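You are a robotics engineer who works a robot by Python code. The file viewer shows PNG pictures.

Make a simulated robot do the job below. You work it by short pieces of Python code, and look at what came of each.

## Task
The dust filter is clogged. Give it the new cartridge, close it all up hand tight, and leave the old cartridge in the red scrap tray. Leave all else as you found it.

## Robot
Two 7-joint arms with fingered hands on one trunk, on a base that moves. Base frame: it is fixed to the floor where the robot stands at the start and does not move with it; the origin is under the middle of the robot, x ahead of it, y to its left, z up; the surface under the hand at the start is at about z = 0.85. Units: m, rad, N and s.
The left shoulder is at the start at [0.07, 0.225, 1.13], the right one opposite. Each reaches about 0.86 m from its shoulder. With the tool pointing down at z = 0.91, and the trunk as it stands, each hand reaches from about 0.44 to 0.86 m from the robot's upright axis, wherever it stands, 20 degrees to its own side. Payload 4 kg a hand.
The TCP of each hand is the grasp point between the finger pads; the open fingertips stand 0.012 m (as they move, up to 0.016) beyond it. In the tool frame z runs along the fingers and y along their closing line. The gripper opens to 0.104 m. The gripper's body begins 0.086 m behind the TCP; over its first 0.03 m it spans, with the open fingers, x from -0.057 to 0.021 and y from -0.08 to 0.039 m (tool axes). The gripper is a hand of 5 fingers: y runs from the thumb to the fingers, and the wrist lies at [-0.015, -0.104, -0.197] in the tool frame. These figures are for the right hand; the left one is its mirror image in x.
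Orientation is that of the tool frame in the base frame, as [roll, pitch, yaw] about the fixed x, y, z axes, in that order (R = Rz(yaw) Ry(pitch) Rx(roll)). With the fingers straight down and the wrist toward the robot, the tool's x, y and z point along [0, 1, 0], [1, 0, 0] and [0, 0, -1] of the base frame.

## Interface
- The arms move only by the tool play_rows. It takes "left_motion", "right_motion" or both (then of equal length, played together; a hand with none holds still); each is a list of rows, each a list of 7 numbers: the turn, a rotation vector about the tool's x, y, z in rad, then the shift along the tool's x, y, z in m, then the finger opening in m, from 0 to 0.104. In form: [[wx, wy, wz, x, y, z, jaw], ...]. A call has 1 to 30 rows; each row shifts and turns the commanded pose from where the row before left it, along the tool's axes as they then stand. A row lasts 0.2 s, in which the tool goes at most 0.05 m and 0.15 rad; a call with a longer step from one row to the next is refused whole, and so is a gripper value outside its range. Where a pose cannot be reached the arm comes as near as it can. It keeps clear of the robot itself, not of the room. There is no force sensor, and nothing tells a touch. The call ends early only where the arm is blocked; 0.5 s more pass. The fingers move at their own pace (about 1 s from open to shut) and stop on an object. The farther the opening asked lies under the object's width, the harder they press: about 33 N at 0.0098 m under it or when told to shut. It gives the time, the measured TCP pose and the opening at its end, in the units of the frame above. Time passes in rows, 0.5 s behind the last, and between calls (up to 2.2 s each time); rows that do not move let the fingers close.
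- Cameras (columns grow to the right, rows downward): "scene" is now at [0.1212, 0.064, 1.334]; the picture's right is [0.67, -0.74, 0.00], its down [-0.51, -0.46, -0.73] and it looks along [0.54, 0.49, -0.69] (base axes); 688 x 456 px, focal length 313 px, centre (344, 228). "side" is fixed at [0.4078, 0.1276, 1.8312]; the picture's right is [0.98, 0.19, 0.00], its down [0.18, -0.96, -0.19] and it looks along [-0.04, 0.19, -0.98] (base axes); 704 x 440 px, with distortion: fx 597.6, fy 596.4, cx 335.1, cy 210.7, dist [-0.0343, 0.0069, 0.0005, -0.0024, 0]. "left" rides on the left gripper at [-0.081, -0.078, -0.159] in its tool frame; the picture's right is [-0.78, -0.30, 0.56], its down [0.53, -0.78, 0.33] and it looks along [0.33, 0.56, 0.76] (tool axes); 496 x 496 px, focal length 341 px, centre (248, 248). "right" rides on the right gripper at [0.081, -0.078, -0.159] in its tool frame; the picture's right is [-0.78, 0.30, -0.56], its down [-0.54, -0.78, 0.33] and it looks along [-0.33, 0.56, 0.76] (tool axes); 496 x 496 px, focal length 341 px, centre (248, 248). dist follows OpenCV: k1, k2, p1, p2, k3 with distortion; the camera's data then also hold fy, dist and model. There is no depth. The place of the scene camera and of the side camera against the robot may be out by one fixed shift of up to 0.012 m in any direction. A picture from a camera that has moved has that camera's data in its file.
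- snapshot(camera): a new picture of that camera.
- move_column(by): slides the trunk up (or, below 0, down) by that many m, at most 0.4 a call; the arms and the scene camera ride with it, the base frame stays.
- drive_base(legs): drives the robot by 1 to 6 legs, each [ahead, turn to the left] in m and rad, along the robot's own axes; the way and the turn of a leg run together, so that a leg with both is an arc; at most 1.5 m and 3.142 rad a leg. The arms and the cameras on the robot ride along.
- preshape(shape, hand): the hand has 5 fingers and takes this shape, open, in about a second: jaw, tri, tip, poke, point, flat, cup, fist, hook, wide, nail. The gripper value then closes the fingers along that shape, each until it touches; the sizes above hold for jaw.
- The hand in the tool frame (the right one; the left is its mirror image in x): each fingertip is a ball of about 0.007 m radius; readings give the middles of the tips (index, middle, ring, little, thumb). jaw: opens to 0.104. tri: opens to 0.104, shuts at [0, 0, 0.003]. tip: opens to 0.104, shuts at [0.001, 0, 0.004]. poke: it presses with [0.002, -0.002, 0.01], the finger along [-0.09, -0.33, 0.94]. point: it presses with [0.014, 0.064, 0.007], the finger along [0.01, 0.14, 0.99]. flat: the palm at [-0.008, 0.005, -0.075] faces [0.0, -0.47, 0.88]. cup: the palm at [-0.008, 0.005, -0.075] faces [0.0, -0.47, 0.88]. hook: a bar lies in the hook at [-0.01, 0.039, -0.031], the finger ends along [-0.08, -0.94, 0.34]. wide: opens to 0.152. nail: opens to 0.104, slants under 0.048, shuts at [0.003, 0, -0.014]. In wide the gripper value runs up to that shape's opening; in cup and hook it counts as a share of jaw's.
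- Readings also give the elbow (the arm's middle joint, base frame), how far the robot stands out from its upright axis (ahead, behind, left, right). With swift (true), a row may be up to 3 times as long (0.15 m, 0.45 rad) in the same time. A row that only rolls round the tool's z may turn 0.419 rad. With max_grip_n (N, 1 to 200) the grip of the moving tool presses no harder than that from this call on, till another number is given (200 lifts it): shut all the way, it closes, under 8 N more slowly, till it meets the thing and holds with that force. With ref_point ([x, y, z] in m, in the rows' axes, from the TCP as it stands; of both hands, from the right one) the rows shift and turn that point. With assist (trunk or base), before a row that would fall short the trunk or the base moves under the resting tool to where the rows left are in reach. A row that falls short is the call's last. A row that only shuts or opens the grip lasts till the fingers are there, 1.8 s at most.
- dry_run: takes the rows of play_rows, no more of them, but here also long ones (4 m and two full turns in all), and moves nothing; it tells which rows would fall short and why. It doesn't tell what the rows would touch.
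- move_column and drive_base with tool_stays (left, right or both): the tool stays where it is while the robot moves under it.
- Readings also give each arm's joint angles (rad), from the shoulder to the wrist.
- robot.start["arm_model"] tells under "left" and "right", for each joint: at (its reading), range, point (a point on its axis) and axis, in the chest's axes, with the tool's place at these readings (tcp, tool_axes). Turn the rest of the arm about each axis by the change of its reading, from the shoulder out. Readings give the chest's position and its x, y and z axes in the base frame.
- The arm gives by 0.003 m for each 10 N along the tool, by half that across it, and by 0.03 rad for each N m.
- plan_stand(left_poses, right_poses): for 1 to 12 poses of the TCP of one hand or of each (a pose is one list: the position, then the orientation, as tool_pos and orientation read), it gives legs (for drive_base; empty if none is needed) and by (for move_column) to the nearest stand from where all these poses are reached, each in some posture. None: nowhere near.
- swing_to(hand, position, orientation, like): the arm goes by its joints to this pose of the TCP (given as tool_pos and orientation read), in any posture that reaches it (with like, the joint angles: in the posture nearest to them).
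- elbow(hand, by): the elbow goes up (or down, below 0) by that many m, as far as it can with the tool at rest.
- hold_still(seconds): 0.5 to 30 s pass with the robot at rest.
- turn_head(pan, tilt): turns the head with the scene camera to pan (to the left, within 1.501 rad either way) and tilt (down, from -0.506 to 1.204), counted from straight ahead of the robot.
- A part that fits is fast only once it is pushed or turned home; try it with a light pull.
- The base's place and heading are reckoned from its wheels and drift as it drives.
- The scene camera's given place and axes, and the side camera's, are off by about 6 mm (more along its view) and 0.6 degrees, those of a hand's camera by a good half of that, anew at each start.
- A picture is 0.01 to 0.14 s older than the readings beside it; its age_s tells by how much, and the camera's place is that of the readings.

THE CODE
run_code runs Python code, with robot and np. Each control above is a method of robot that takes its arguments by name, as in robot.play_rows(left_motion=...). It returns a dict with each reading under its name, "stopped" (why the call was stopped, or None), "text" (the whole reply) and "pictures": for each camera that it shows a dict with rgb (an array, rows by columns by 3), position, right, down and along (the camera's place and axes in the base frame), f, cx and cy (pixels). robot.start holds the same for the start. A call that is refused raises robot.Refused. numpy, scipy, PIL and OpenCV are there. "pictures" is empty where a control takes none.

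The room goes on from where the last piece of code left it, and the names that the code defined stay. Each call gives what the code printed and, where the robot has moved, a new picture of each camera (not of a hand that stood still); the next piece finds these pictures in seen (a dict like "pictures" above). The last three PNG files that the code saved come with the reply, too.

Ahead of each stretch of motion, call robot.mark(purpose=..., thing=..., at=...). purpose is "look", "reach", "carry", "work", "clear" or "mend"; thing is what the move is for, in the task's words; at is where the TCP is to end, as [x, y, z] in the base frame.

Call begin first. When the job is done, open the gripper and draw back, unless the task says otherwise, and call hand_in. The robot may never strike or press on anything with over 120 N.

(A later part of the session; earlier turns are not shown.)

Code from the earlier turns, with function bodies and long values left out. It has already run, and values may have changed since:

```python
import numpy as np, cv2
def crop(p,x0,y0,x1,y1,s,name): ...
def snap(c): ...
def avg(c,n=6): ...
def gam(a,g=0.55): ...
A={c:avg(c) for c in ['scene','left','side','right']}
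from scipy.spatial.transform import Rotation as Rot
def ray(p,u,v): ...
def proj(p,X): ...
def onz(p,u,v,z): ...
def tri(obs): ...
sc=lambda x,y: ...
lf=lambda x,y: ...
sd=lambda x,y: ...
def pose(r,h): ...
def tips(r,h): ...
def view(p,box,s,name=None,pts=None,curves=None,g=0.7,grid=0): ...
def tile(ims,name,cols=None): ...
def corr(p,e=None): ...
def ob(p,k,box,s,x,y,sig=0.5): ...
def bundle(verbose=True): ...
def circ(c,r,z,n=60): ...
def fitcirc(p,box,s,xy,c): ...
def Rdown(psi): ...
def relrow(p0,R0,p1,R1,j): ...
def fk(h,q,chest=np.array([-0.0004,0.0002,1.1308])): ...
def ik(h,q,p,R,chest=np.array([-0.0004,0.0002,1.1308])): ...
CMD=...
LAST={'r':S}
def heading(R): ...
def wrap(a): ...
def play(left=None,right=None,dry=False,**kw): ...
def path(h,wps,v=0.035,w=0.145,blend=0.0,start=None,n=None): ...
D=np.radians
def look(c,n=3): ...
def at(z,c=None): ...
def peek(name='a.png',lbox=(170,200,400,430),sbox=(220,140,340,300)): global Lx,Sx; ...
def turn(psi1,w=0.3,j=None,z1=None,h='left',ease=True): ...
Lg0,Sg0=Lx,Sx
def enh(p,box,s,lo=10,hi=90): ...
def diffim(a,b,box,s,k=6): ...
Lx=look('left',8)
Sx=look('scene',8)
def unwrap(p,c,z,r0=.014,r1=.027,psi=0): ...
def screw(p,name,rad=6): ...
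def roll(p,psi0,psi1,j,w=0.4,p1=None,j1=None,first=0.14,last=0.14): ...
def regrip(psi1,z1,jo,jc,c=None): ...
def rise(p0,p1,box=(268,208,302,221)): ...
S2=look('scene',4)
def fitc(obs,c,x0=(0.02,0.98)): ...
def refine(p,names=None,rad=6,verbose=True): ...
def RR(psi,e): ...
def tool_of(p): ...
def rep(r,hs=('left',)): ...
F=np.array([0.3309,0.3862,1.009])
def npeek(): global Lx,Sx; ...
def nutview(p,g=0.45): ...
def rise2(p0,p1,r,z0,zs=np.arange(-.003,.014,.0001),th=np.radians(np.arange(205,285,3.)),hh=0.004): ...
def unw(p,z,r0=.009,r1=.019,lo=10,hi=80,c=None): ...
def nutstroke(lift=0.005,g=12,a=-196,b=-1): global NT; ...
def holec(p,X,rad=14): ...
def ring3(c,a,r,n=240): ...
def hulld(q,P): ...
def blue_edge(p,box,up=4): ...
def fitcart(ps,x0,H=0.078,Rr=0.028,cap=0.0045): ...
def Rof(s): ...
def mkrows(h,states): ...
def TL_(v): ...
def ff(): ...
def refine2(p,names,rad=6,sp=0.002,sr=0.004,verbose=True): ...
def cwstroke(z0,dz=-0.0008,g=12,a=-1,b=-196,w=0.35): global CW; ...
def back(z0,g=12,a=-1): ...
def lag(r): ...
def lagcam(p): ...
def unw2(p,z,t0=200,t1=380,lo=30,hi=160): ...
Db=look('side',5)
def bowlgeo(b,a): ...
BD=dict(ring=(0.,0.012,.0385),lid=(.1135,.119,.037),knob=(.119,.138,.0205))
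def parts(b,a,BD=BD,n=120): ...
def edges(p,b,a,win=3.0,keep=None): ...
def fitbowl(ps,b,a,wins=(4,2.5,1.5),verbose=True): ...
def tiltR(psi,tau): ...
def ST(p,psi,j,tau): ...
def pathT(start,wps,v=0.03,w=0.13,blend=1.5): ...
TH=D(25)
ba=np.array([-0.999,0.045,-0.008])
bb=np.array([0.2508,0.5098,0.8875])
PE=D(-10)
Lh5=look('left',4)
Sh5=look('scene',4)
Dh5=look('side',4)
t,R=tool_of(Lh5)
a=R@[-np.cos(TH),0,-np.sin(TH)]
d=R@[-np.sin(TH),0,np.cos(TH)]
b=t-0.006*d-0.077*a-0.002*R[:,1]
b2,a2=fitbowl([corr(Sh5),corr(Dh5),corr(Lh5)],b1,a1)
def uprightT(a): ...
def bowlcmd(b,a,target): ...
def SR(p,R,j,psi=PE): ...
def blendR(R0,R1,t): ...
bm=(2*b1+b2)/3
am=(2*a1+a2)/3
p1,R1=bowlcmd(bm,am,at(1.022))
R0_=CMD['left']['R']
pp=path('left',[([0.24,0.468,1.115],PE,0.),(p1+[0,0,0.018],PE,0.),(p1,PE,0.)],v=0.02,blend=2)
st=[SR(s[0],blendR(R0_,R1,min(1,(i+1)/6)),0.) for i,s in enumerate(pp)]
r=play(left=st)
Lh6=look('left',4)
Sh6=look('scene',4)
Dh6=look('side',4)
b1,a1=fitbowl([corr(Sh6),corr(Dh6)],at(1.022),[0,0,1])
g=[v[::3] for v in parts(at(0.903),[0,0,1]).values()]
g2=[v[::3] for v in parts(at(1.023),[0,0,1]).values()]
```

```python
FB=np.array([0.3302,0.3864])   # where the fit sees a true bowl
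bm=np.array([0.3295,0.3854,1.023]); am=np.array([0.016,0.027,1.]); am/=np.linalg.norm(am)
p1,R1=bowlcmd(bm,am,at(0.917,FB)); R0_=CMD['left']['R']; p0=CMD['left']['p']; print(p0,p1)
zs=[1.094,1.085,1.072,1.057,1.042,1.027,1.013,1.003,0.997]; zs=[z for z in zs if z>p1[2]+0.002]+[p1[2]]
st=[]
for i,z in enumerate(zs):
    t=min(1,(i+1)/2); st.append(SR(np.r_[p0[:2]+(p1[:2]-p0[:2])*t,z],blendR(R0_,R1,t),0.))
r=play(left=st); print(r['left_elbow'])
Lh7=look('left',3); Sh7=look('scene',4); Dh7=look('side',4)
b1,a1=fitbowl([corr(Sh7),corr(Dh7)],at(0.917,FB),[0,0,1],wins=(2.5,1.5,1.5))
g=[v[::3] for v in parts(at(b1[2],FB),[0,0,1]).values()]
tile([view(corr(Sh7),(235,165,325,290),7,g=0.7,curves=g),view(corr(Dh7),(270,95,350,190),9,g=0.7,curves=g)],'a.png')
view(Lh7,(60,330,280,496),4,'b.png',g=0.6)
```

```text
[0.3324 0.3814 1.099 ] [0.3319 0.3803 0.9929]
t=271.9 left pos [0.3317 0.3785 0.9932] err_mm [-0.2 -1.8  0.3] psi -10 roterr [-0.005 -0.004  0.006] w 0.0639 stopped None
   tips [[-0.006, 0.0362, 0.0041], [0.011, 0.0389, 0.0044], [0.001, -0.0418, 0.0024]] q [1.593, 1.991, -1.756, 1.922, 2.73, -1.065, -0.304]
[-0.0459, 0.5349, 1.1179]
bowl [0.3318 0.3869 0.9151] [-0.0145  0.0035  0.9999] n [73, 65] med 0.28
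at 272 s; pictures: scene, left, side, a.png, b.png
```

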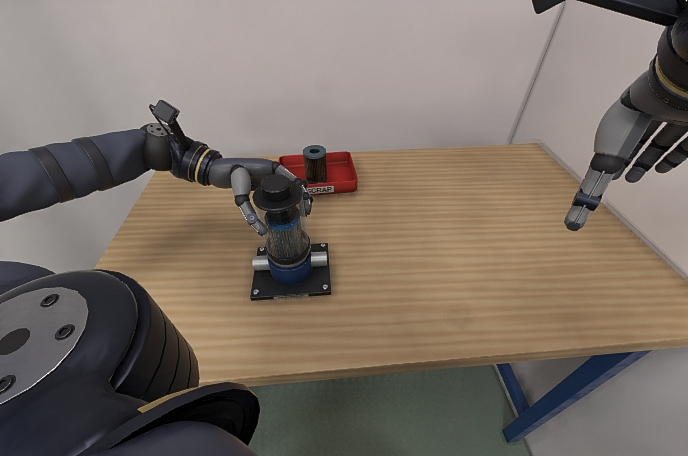

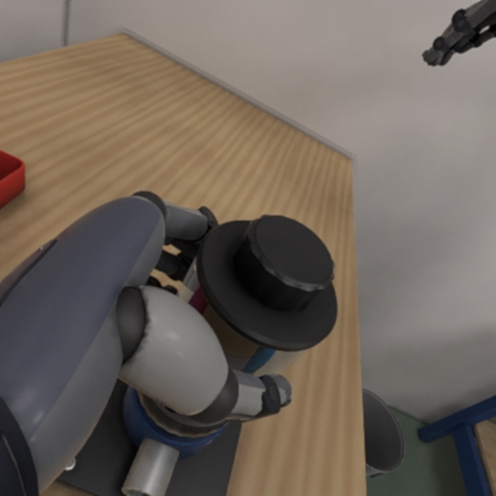

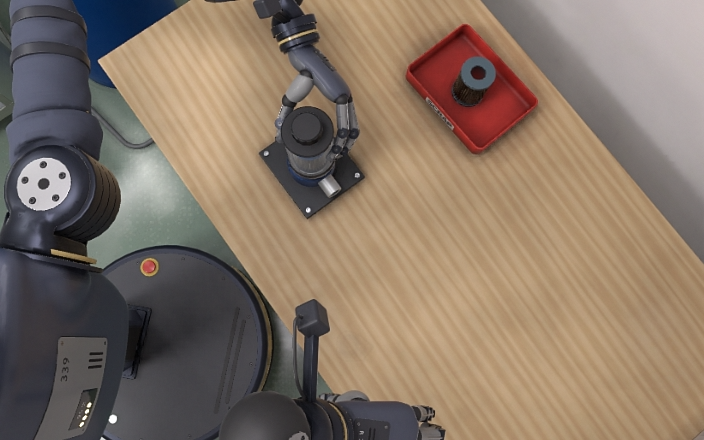

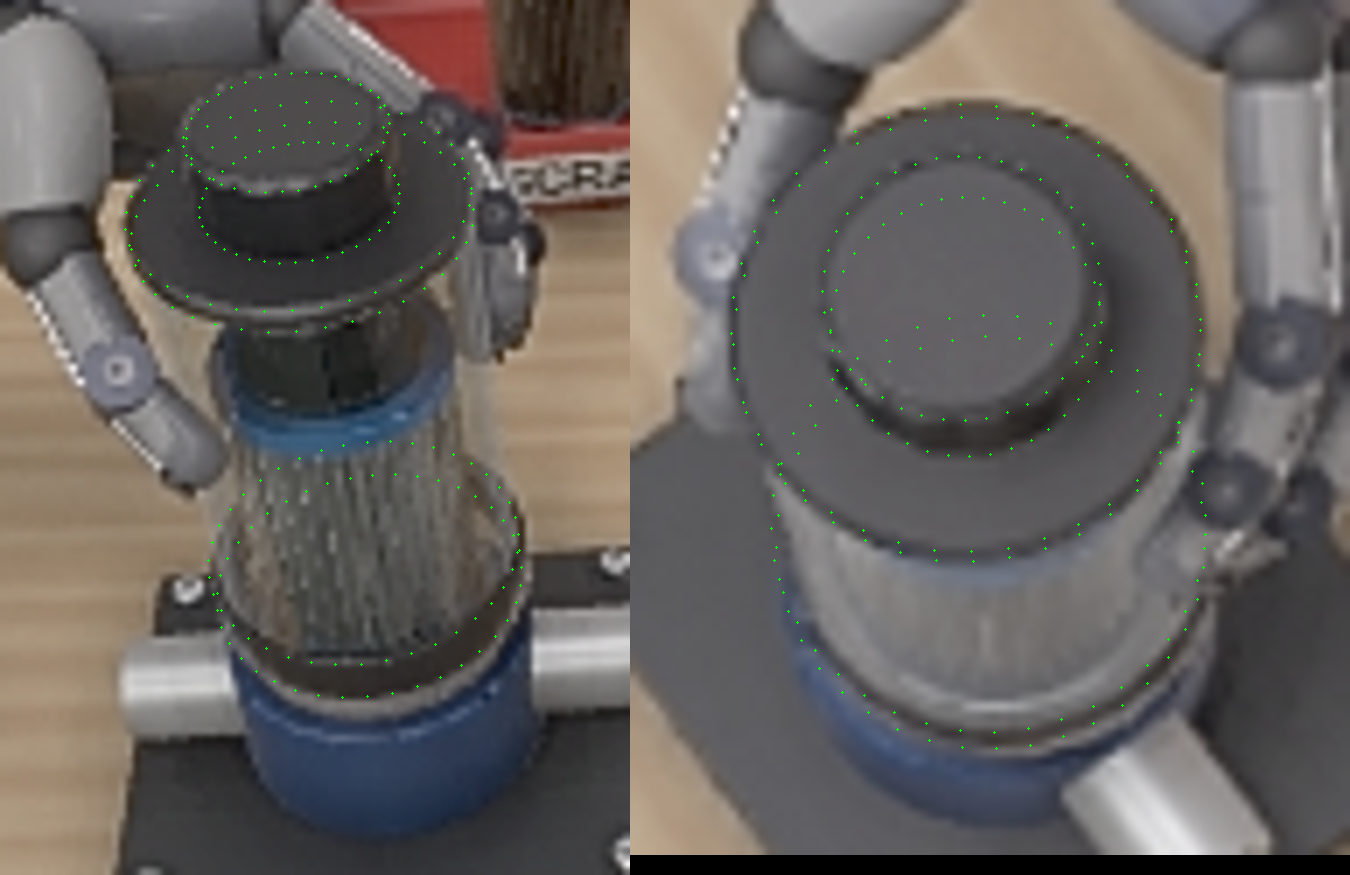

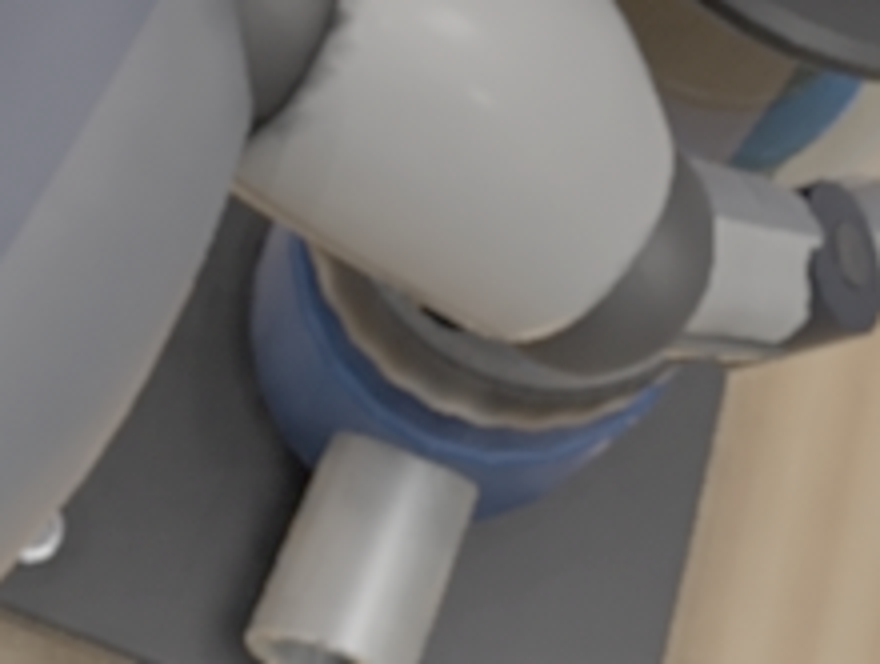

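```python
bm=np.array([0.3315,0.3868,0.9151]); am=np.array([-0.013,0.006,1.]); am/=np.linalg.norm(am)
p1,R1=bowlcmd(bm,am,at(0.9065,FB)); p0=CMD['left']['p']; print(p0,p1)
st=[SR(np.r_[p1[:2],z],R1,0.) for z in np.linspace(p0[2]-0.001,p1[2],5)]
r=play(left=st)
Lh8=look('left',3); Sh8=look('scene',4); Dh8=look('side',4)
b1,a1=fitbowl([corr(Sh8),corr(Dh8)],at(0.909,FB),[0,0,1],wins=(2.5,1.5,1.5)); print(rise(A['scene'],Sh8))
g=[v[::3] for v in parts(at(b1[2],FB),[0,0,1]).values()]
tile([view(corr(Sh8),(235,165,325,290),7,g=0.7,curves=g),view(corr(Dh8),(270,95,350,190),9,g=0.7,curves=g)],'a.png')
```

```text
[0.3319 0.3803 0.9929] [0.3316 0.3794 0.9842]
t=273.2 left pos [0.3314 0.3795 0.9859] err_mm [-0.2  0.1  1.7] psi -10 roterr [ 0.001 -0.005  0.009] w 0.0636 stopped None
   tips [[-0.006, 0.0362, 0.0041], [0.011, 0.0389, 0.0044], [-0.0005, -0.0415, 0.0029]] q [1.585, 1.984, -1.765, 1.92, 2.719, -1.056, -0.309]
bowl [0.3301 0.3862 0.9098] [0.0049 0.0016 1.    ] n [54, 59] med 0.29
(np.float64(6.0), 0.9)
at 273 s; pictures: scene, left, side, a.png
```

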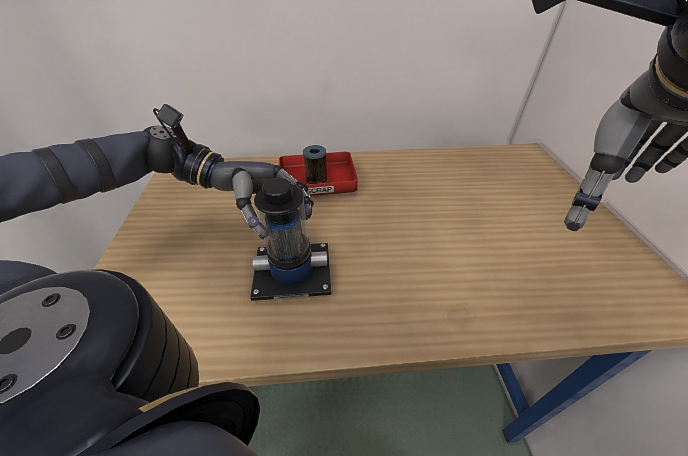

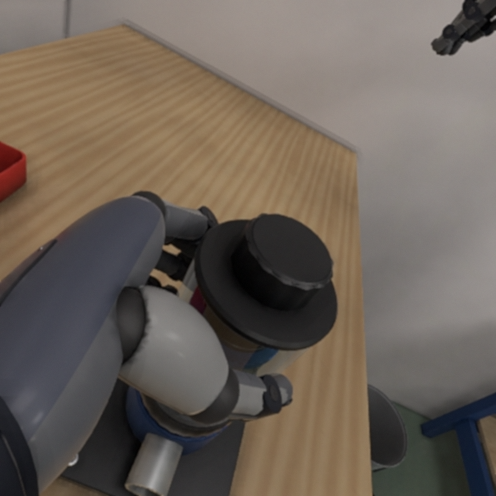

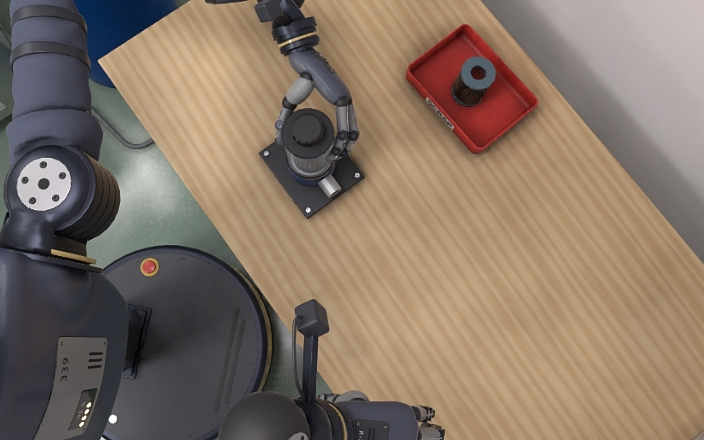

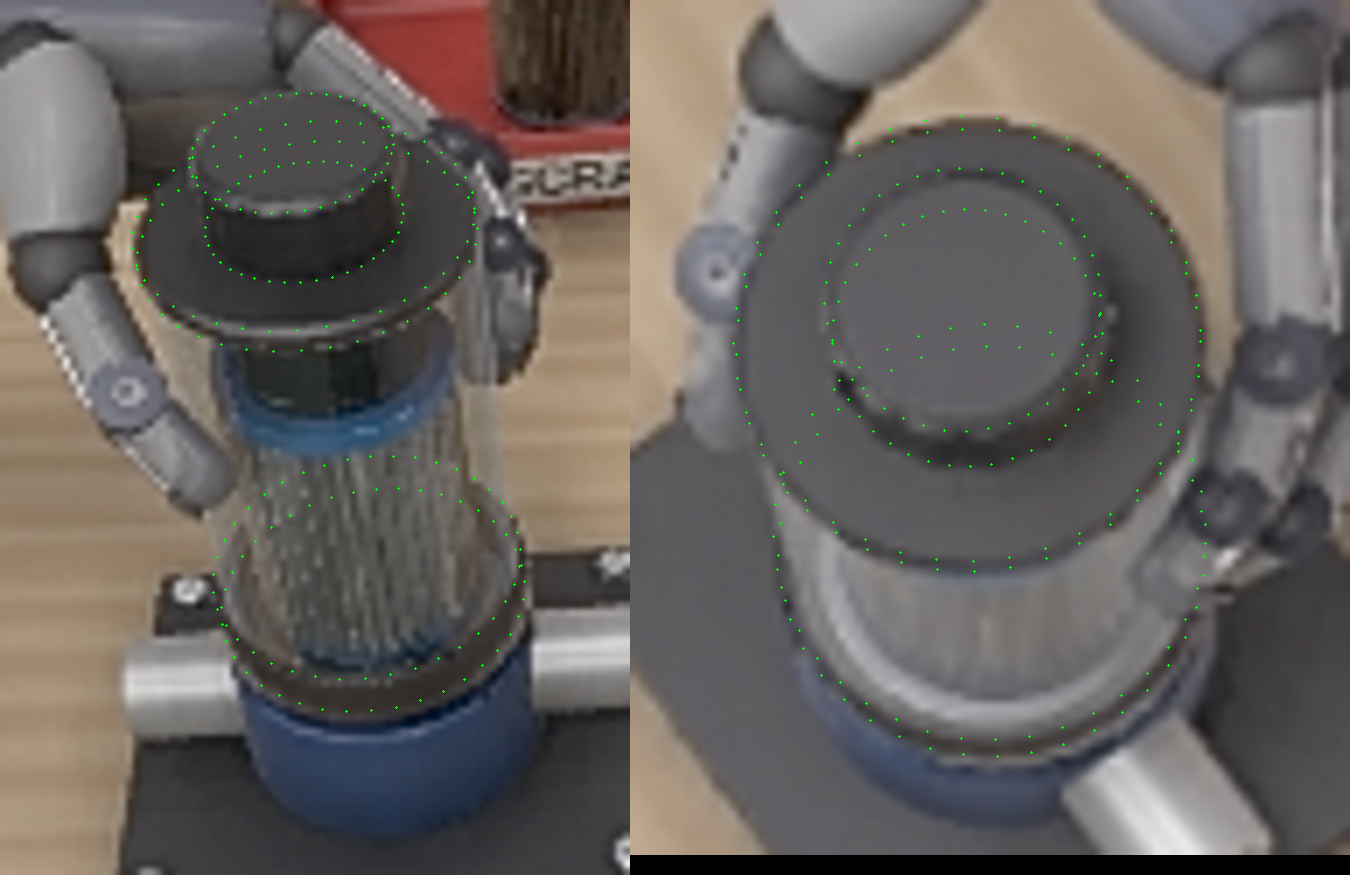

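```python
c=CMD['left']; Rc=c['R']; p0=c['p']+[0,0,0.001]
r=play(left=[SR(p0,Rc,0.075),SR(p0,Rc,0.104)])
Sh9=look('scene',3); Dh9=look('side',3); fitbowl([corr(Sh9),corr(Dh9)],at(0.909,FB),[0,0,1],wins=(2.5,1.5,1.5))
robot.mark(purpose='reach',thing='knob of the filter bowl',at=list(at(1.042)))
Rf=Rdown(D(-1)); st=[]; n=11
for k in range(1,n+1):
    t=k/n; tr=np.interp(k,[0,1,2,10,11],[0,0.02,0.08,0.94,1]); z=np.interp(k,[0,1,4,8,11],[p0[2],p0[2]+0.006,1.03,1.066,1.075])
    st.append(SR(np.r_[p0[:2]+(F[:2]-p0[:2])*t,z],blendR(Rc,Rf,tr),0.104,D(-1)))
print(max(np.linalg.norm(x[:3]) for x in mkrows('left',st)[0]))
play(left=st,dry=True)
r=play(left=st)
if not r['stopped']:
    CMD['left']['R']=Rdown(D(-1))
    r=robot.preshape(shape='tri',hand='left')
    r=play(left=[(at(z),D(-1),j) for z,j in ((1.068,0.09),(1.057,0.075),(1.047,0.064),(1.0425,0.058))])
peek(); Dx=look('side',3); print(rise(A['scene'],Sx))
```

```text
t=274.8 left pos [0.3307 0.3774 0.9851] err_mm [-0.9 -2.  -0.1] psi -10 roterr [ 0.003 -0.003  0.007] w 0.097 stopped None
   tips [[-0.0062, 0.0582, 0.0025], [0.0106, 0.0583, 0.0042], [-0.0001, -0.0603, 0.0025]] q [1.583, 1.986, -1.763, 1.923, 2.717, -1.056, -0.307]
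bowl [0.3305 0.3868 0.9088] [ 0.003  -0.0006  1.    ] n [54, 55] med 0.25
0.11573392094737107
every row is in reach
left fingertips at the last pose, as now bent (base frame): [[0.39, 0.377, 1.072], [0.391, 0.394, 1.071], [0.391, 0.411, 1.074], [0.389, 0.425, 1.093], [0.272, 0.384, 1.073]]
t=279.9 left pos [0.3298 0.385  1.0741] err_mm [-1.1 -1.2 -0.9] psi -1 roterr [-0.    -0.005  0.009] w 0.0967 stopped None
   tips [[-0.0062, 0.0582, 0.0025], [0.0106, 0.0583, 0.0042], [-0.0001, -0.0603, 0.0025]] q [1.34, 1.939, -0.775, 2.377, 1.738, -1.333, 0.531]
t=282.4 left pos [0.33   0.3844 1.0416] err_mm [-0.9 -1.8 -0.9] psi -1 roterr [-0.002 -0.005  0.008] w 0.0616 stopped None
   tips [[-0.0075, 0.0378, 0.0036], [0.009, 0.0383, 0.0044], [0.0, -0.0381, 0.003]] q [1.321, 1.997, -0.895, 2.429, 1.669, -1.206, 0.527]
(np.float64(5.8), 0.95)
at 282 s; pictures: scene, left, side, a.png
```

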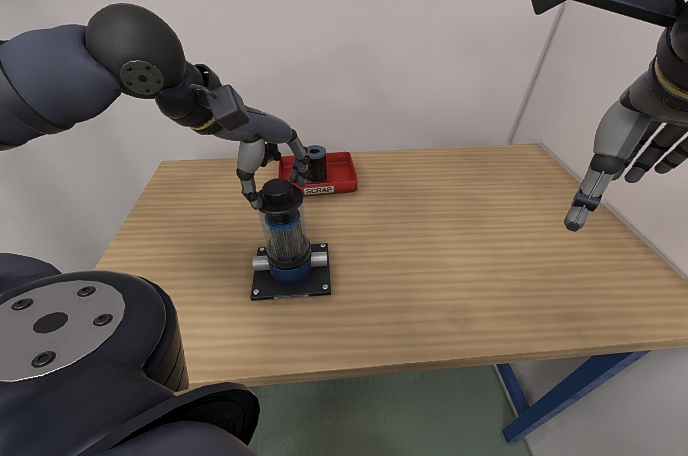

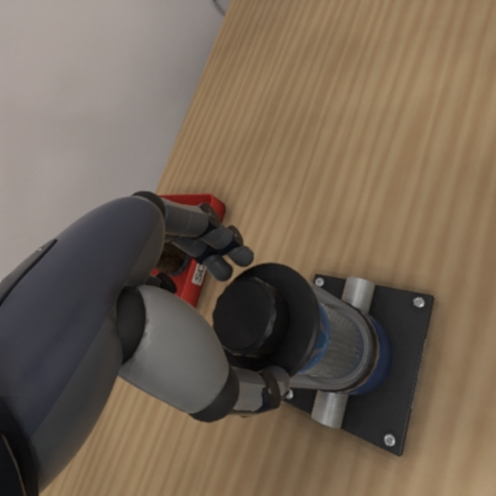

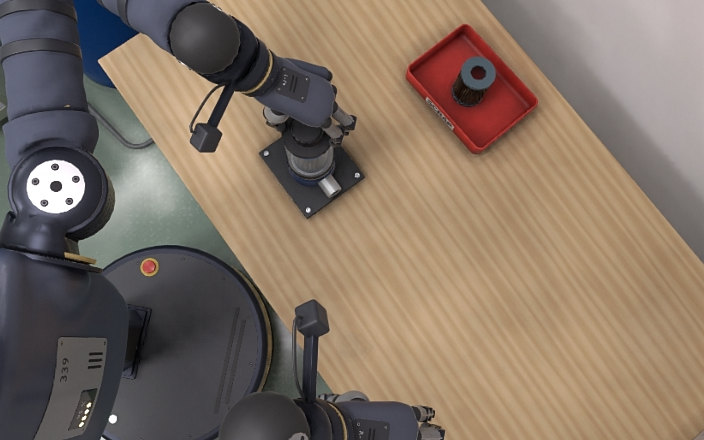

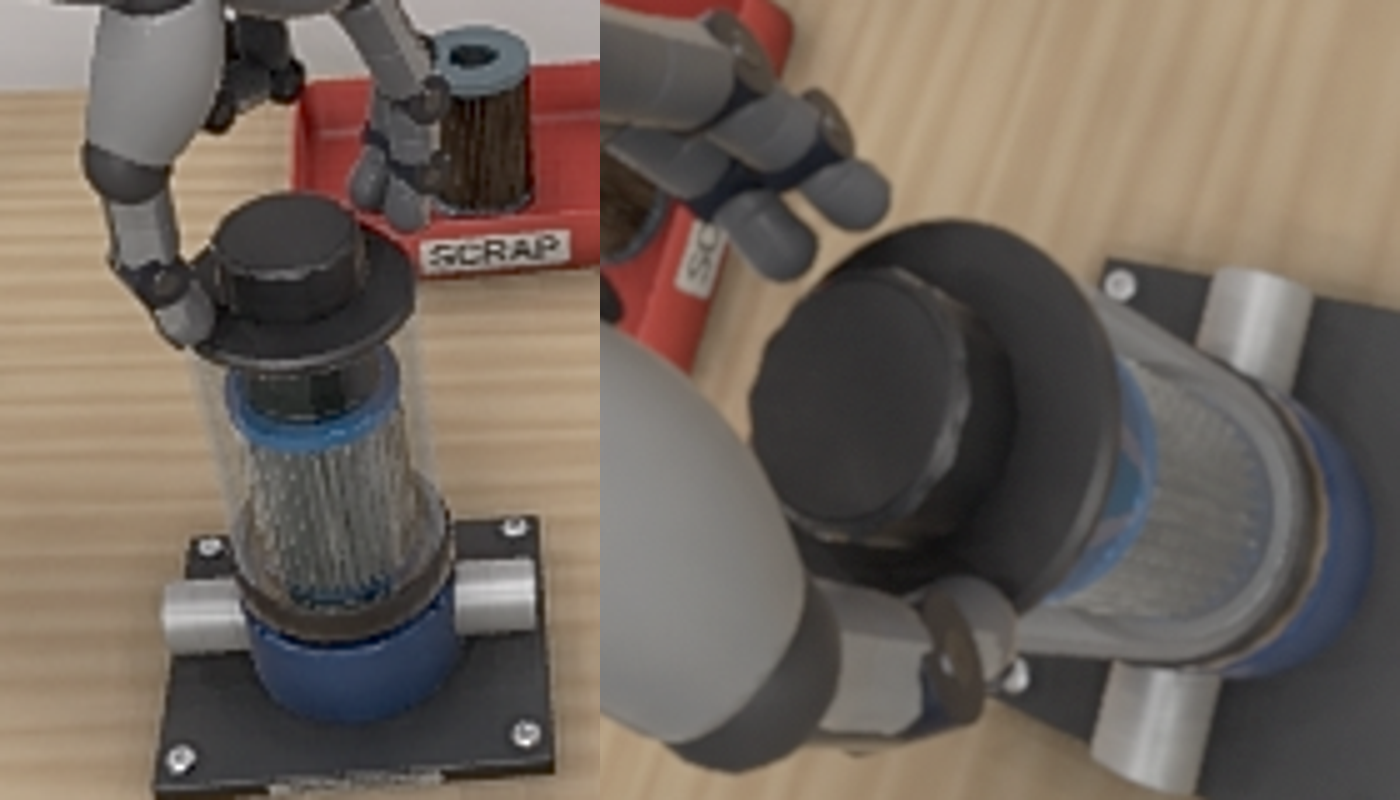

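```python
robot.mark(purpose='work',thing='filter bowl (screw on)',at=list(at(1.0365)))
Pk=F[:2]+[0.0006,0.0008]
r=play(left=[(at(1.0428,Pk),D(-1),0.05),(at(1.0428,Pk),D(-1),0.),(at(1.0428,Pk),D(-1),0.),(at(1.0418,Pk),D(-1),0.)],max_grip_n=14)
BT=0
if r['left_gripper_width']>0.025:
    r=play(left=roll(at(1.0418,Pk),D(-1),D(-196),0.0,0.27,at(1.040))); BT+=195/360
    peek(); print(BT,rise(A['scene'],Sx)); Dx=look('side',3)
```

```text
t=284.7 left pos [0.3326 0.3856 1.0429] err_mm [ 1.1 -1.4  1.1] psi -1 roterr [-0.002 -0.007  0.009] w 0.0345 stopped None
   tips [[-0.0097, 0.0238, 0.0038], [0.01, 0.024, 0.004], [-0.0001, -0.0265, 0.0031]] q [1.321, 1.998, -0.897, 2.428, 1.667, -1.204, 0.527]
t=288.4 left pos [0.3306 0.3856 1.0411] err_mm [-0.3 -0.6  1.1] psi -196 roterr [-0.003  0.002  0.343] w 0.0342 stopped None
   tips [[-0.0088, 0.023, 0.0038], [0.01, 0.0228, 0.0049], [-0.0019, -0.0271, 0.0033]] q [2.644, 1.105, -2.562, 1.869, 2.351, -2.014, -2.484]
time: 288.4
left_tool_pos: [0.332, 0.3845, 1.0411]
left_orientation: [3.14, -0.003, -1.507]
left_gripper_width: 0.0342
left_shape: tri
left_fingertips: [[-0.0088, 0.023, 0.0038], [0.01, 0.0228, 0.0049], [0.0239, -0.0041, -0.0659], [0.0373, -0.0055, -0.0717], [-0.0019, -0.0271, 0.0033]]
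left_joint angles: [2.644, 1.105, -2.562, 1.869, 2.351, -2.014, -2.484]
left_elbow: [0.1589, 0.5161, 1.2554]
left hand out of reach, approached as far as the arm can: row 13 (row 13: joint 3, 6 at its end (1 is at the shoulder); short by 0.002 m and 0.192 rad)
right_tool_pos: [0.4818, 0.0477, 1.1228]
right_orientation: [-3.142, 0.0, 1.573]
right_gripper_width: 0.1037
right_shape: jaw
right_fingertips: [[0.0055, 0.058, 0.003], [-0.0109, 0.0587, 0.0045], [-0.0278, 0.0598, 0.0003], [-0.0432, 0.0571, -0.0191], [-0.0011, -0.0593, 0.002]]
right_joint angles: [2.073, 0.213, -1.503, 1.735, -1.702, 1.63, -1.63]
right_elbow: [0.3553, -0.2785, 1.2848]
left joints allow a turn about the tool's z of: [0.0, -3.316]
trunk travel left (down, up): [-0.62, 0.32]
robot x, y, heading: [0.0015, -0.002, -0.004]
stands out: [0.557, 0.27, 0.594, 0.328]
chest position: [0.0004, 0.0004, 1.1265]
chest axes: [[1.0, 0.0002, 0.0001], [-0.0002, 1.0, -0.0006], [-0.0001, 0.0006, 1.0]]
head pan, tilt: [0.733, 0.757]
0.5416666666666666 (np.float64(3.8), 0.93)
at 288 s; pictures: scene, left, side, a.png
```

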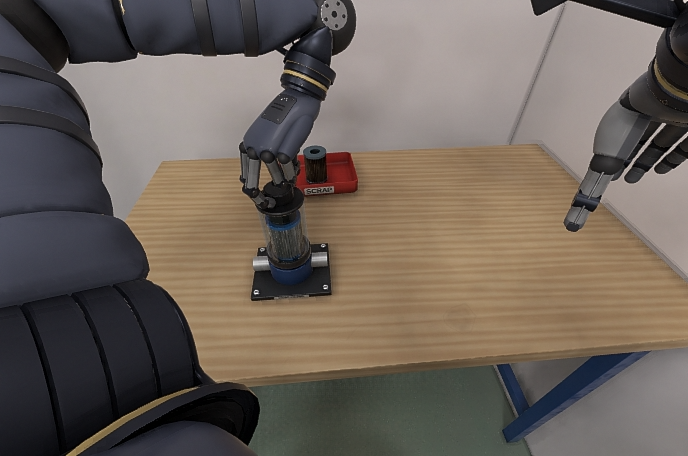

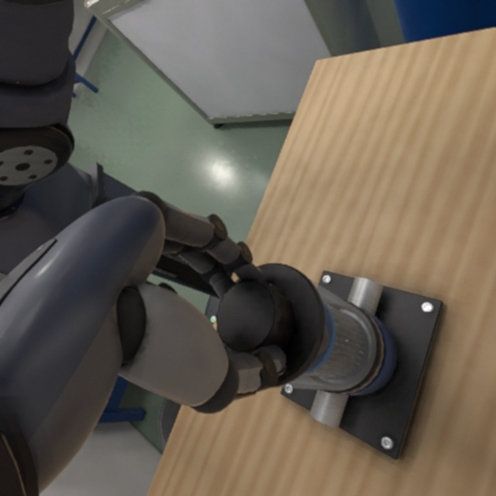

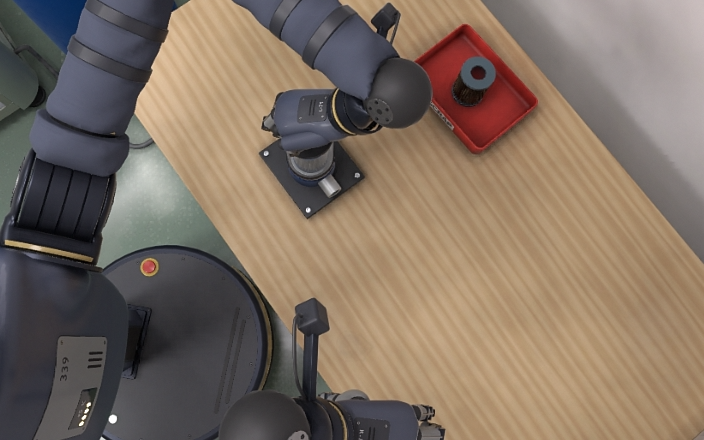

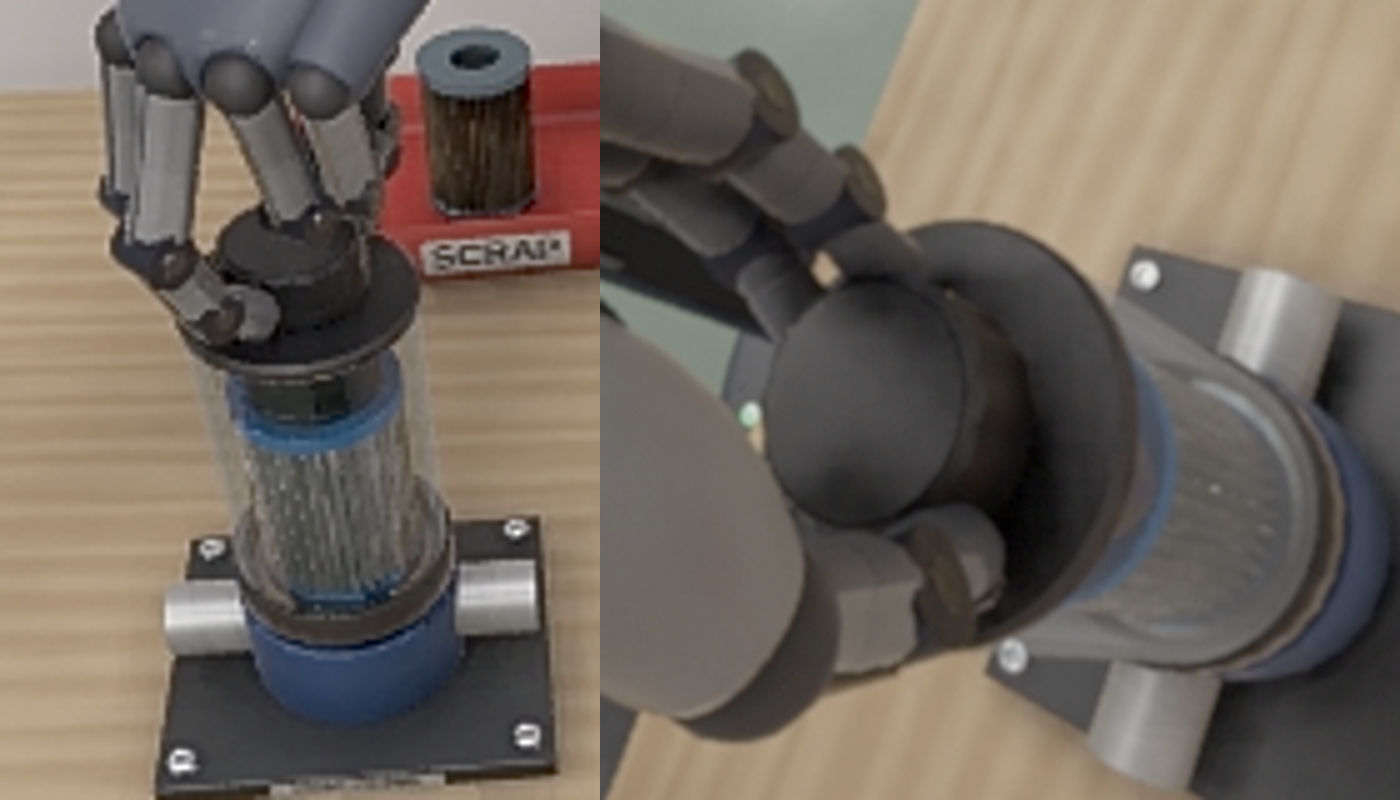

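```python
for rows in ([[0,0,0,0,0,0,0.0]],[[0,0,-np.pi/2,0,0,0,0.0]]):
    d=robot.dry_run(left_motion=rows); print(d['text'])
print(tips(LAST['r'],'left'), np.degrees(heading(pose(LAST['r'],'left')[1])), np.degrees(heading(tool_of(Lx)[1])),tool_of(Lx)[0])
d=robot.dry_run(left_motion=[[0,0,0,0,1.0,0,0.0]]); print(d['text'])
d=robot.dry_run(left_motion=[[0,0,0,0,0,1.0,0.0]]); print(d['text'])
```

```text
every row is in reach
left fingertips at the last pose, as now bent (base frame): [[0.31, 0.391, 1.036], [0.311, 0.373, 1.036], [0.339, 0.358, 1.106], [0.34, 0.346, 1.111], [0.36, 0.387, 1.037]]
every row is in reach
left fingertips at the last pose, as now bent (base frame): [[0.326, 0.359, 1.036], [0.344, 0.361, 1.036], [0.358, 0.389, 1.106], [0.37, 0.39, 1.111], [0.329, 0.41, 1.037]]
[[0.3085 0.3918 1.0373]
 [0.3099 0.3731 1.0363]
 [0.3377 0.3611 1.1071]
 [0.34   0.3478 1.1129]
 [0.3589 0.3881 1.0378]] -176.34501348302268 -176.27454551756924 [0.3312 0.3853 1.0406]
left hand would fall short: row 1 (row 1: joint 3, 6 at its end (1 is at the shoulder); short by 0.996 m and 0.0 rad; no clear posture reaches the last pose from here; it does with the base -0.1 m ahead and 0.0 to the left; it does with the tool turned by [-0.017, 0.262, 0.0] rad about the base axes; with assist the robot looks for a place from which the rows are in reach)
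left fingertips at the last pose, as now bent (base frame): [[-0.688, 0.327, 1.032], [-0.687, 0.309, 1.032], [-0.659, 0.295, 1.102], [-0.658, 0.283, 1.107], [-0.638, 0.323, 1.033]]
left hand would fall short: row 1 (row 1: joint 7 at its end (1 is at the shoulder); short by 0.411 m and 0.0 rad; the last pose is in reach with the trunk moved by -0.45 m; with assist the robot looks for a place from which the rows are in reach)
left fingertips at the last pose, as now bent (base frame): [[0.313, 0.39, 0.036], [0.314, 0.372, 0.036], [0.342, 0.358, 0.106], [0.344, 0.346, 0.111], [0.364, 0.386, 0.037]]
at 288 s; pictures: scene, side
```

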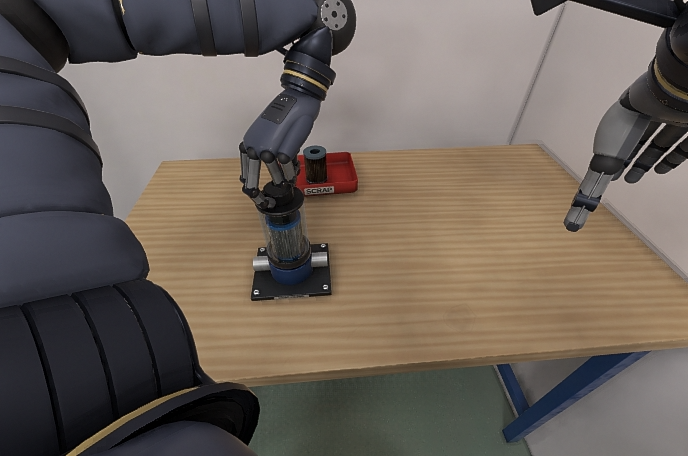

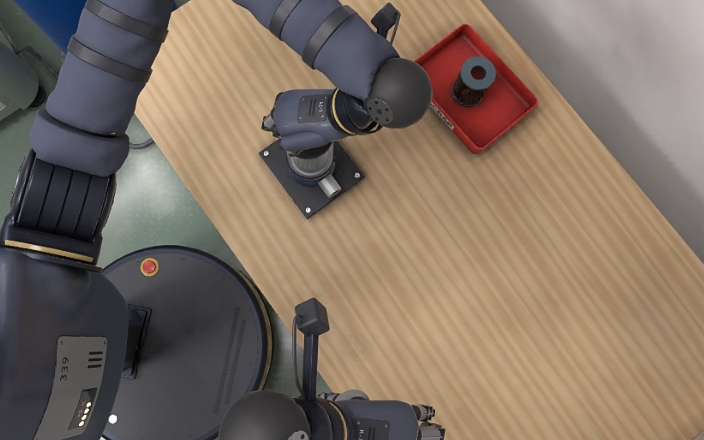

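```python
ya=np.array([-0.998,-0.064,-0.004]); za=np.array([0.0035,-0.0008,-1.0]); za/=np.linalg.norm(za); ya-=za*(ya@za); ya/=np.linalg.norm(ya)
CMD['left']=dict(p=np.array([0.3319,0.3858,1.0401]),psi=D(-176.3),j=0.0,R=np.c_[np.cross(ya,za),ya,za])
BT=175/360
def bback(z0,g):
    c=CMD['left']; st=[SR(c['p'],c['R'],0.056,c['psi'])]+regrip(D(-1),z0,0.056,0.0,Pk)[1:]
    r=play(left=st,max_grip_n=g); peek(); h=rise(A['scene'],Sx); print('turns',round(BT,2),'rise',h); return r,h[0]
def bturn(z0,b=-171):
    global BT
    r=play(left=roll(CMD['left']['p'],D(-1),D(b),0.0,0.33,at(z0))); BT+=(-1-b)/360; return r
r,h=bback(1.0412,16)
r=bturn(1.0396)
if not r['stopped'] and 'short' not in r['text'] and lag(r)<0.02:
    r,h=bback(1.0398,16)
    r=bturn(1.0382)
    if not r['stopped'] and 'short' not in r['text'] and lag(r)<0.02:
        r,h=bback(1.0383,24)
```

```text
t=293.2 left pos [0.3316 0.3856 1.0401] err_mm [ 0.1 -1.4 -1.1] psi -1 roterr [ 0.001 -0.004 -0.002] w 0.0339 stopped None
   tips [[-0.0088, 0.023, 0.0038], [0.0088, 0.0232, 0.0043], [-0.0004, -0.026, 0.0031]] q [2.435, 1.89, -1.773, 2.429, 1.538, -1.618, 0.531]
turns 0.49 rise (np.float64(4.4), 0.95)
t=296.0 left pos [0.3302 0.3864 1.0401] err_mm [-0.7  0.2  0.5] psi -171 roterr [-0.006  0.007 -0.003] w 0.0316 stopped None
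   tips [[-0.0102, 0.0218, 0.004], [0.0077, 0.023, 0.0046], [-0.0014, -0.0265, 0.0032]] q [2.639, 1.131, -2.548, 1.85, 2.375, -2.016, -2.405]
t=300.9 left pos [0.3317 0.3859 1.0391] err_mm [ 0.2 -1.1 -0.7] psi -1 roterr [-0.003 -0.004  0.001] w 0.0336 stopped None
   tips [[-0.0089, 0.0234, 0.0045], [0.009, 0.0236, 0.0033], [-0.0002, -0.0262, 0.0036]] q [2.463, 1.887, -1.789, 2.424, 1.541, -1.628, 0.532]
turns 0.96 rise (np.float64(2.9), 0.96)
t=303.6 left pos [0.3296 0.3858 1.0386] err_mm [-1.3 -0.4  0.4] psi -171 roterr [ 0.001  0.005 -0.004] w 0.032 stopped None
   tips [[-0.0094, 0.0225, 0.0036], [0.0085, 0.0224, 0.0037], [-0.0004, -0.0253, 0.0026]] q [2.62, 1.141, -2.529, 1.855, 2.361, -2.016, -2.398]
t=308.2 left pos [0.3327 0.3873 1.0388] err_mm [1.2 0.3 0.5] psi -1 roterr [-0.001 -0.002 -0.004] w 0.0357 stopped None
   tips [[-0.009, 0.0226, 0.0038], [0.0085, 0.0238, 0.0034], [-0.0001, -0.0262, 0.0032]] q [2.457, 1.89, -1.792, 2.428, 1.538, -1.623, 0.525]
turns 1.43 rise (np.float64(1.5), 0.98)
at 308 s; pictures: scene, left, side, a.png
```

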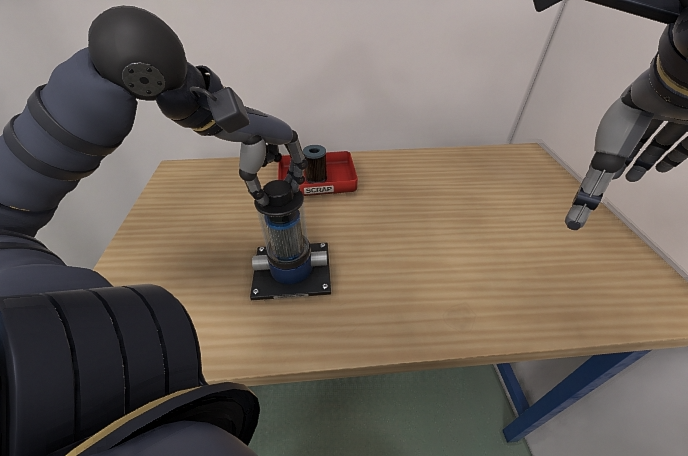

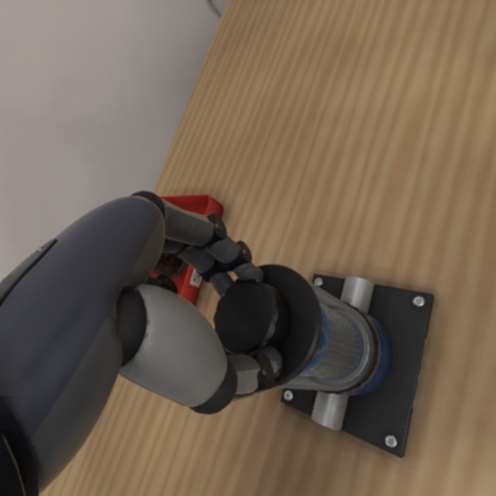

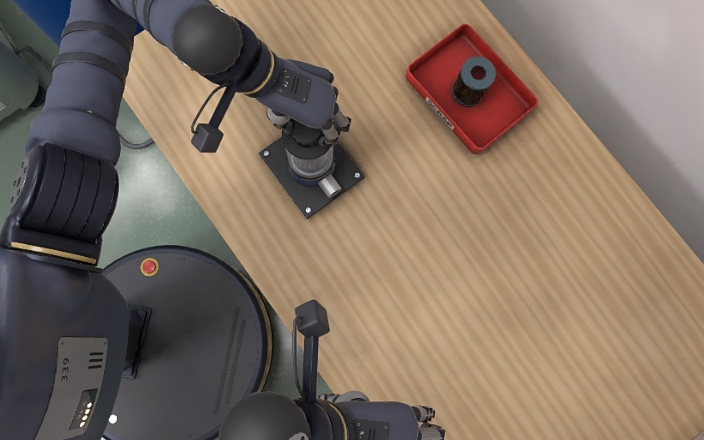

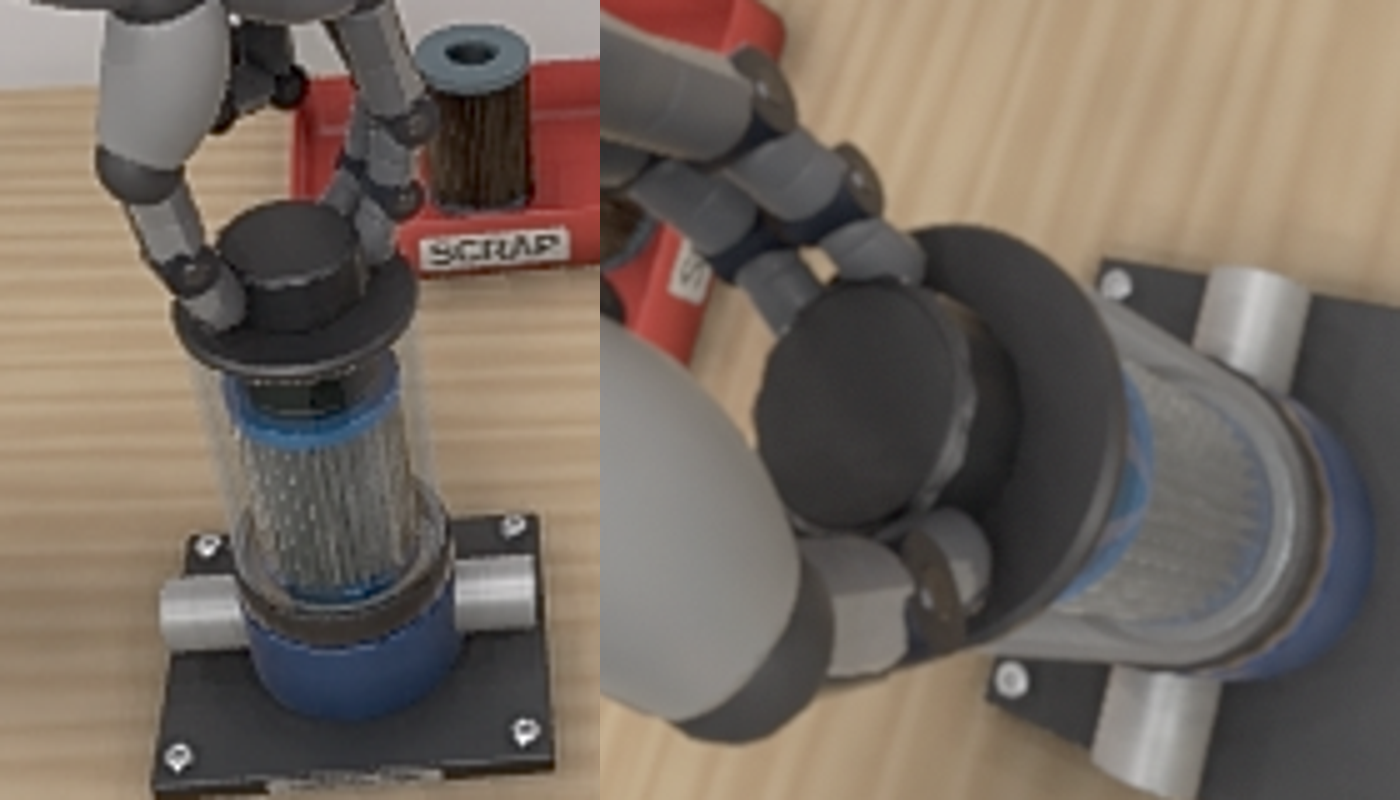

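```python
robot.mark(purpose='work',thing='filter bowl (tighten by hand)',at=list(at(1.0365)))
l0=-0.003
r=play(left=roll(CMD['left']['p'],D(-1),D(-125),0.0,0.3,at(1.0372,Pk)),max_grip_n=30); p_=look('left',4); TB=[(-125,p_)]; print('lag',round(lag(r),4),round(lagcam(p_),4))
for ang in (-148,-170):
    if r['stopped'] or (lag(r)+lagcam(p_))/2-l0>0.012: break
    r=play(left=turn(D(ang),w=0.14,ease=False)); p_=look('left',4); TB.append((ang,p_)); print(ang,'lag',round(lag(r),4),round(lagcam(p_),4))
peek(); print(rise(A['scene'],Sx), rise(Sg0,Sx))
```

```text
t=310.4 left pos [0.3311 0.3861 1.0379] err_mm [-0.4 -0.9  0.7] psi -125 roterr [-0.002  0.006 -0.001] w 0.0289 stopped None
   tips [[-0.009, 0.0226, 0.0038], [0.0088, 0.0221, 0.0039], [-0.0018, -0.0259, 0.0026]] q [2.307, 1.452, -2.042, 1.822, 2.386, -1.908, -1.623]
lag -0.0011 -0.0052
t=311.4 left pos [0.3306 0.3866 1.0375] err_mm [-0.9 -0.4  0.3] psi -148 roterr [-0.004  0.001 -0.005] w 0.0294 stopped None
   tips [[-0.0086, 0.022, 0.0039], [0.0088, 0.0221, 0.0039], [-0.0018, -0.0259, 0.0026]] q [2.374, 1.328, -2.175, 1.813, 2.384, -2.016, -1.965]
-148 lag -0.0047 -0.004
t=312.5 left pos [0.3305 0.3869 1.0378] err_mm [-1.  -0.1  0.6] psi -170 roterr [-0.002  0.002 -0.004] w 0.0294 stopped None
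   tips [[-0.0086, 0.022, 0.0039], [0.0097, 0.0227, 0.004], [-0.0002, -0.0269, 0.0029]] q [2.592, 1.161, -2.498, 1.855, 2.353, -2.016, -2.37]
-170 lag -0.0037 -0.0033
(np.float64(-0.1), 0.97) (np.float64(0.2), 0.98)
at 312 s; pictures: scene, left, side, a.png
```

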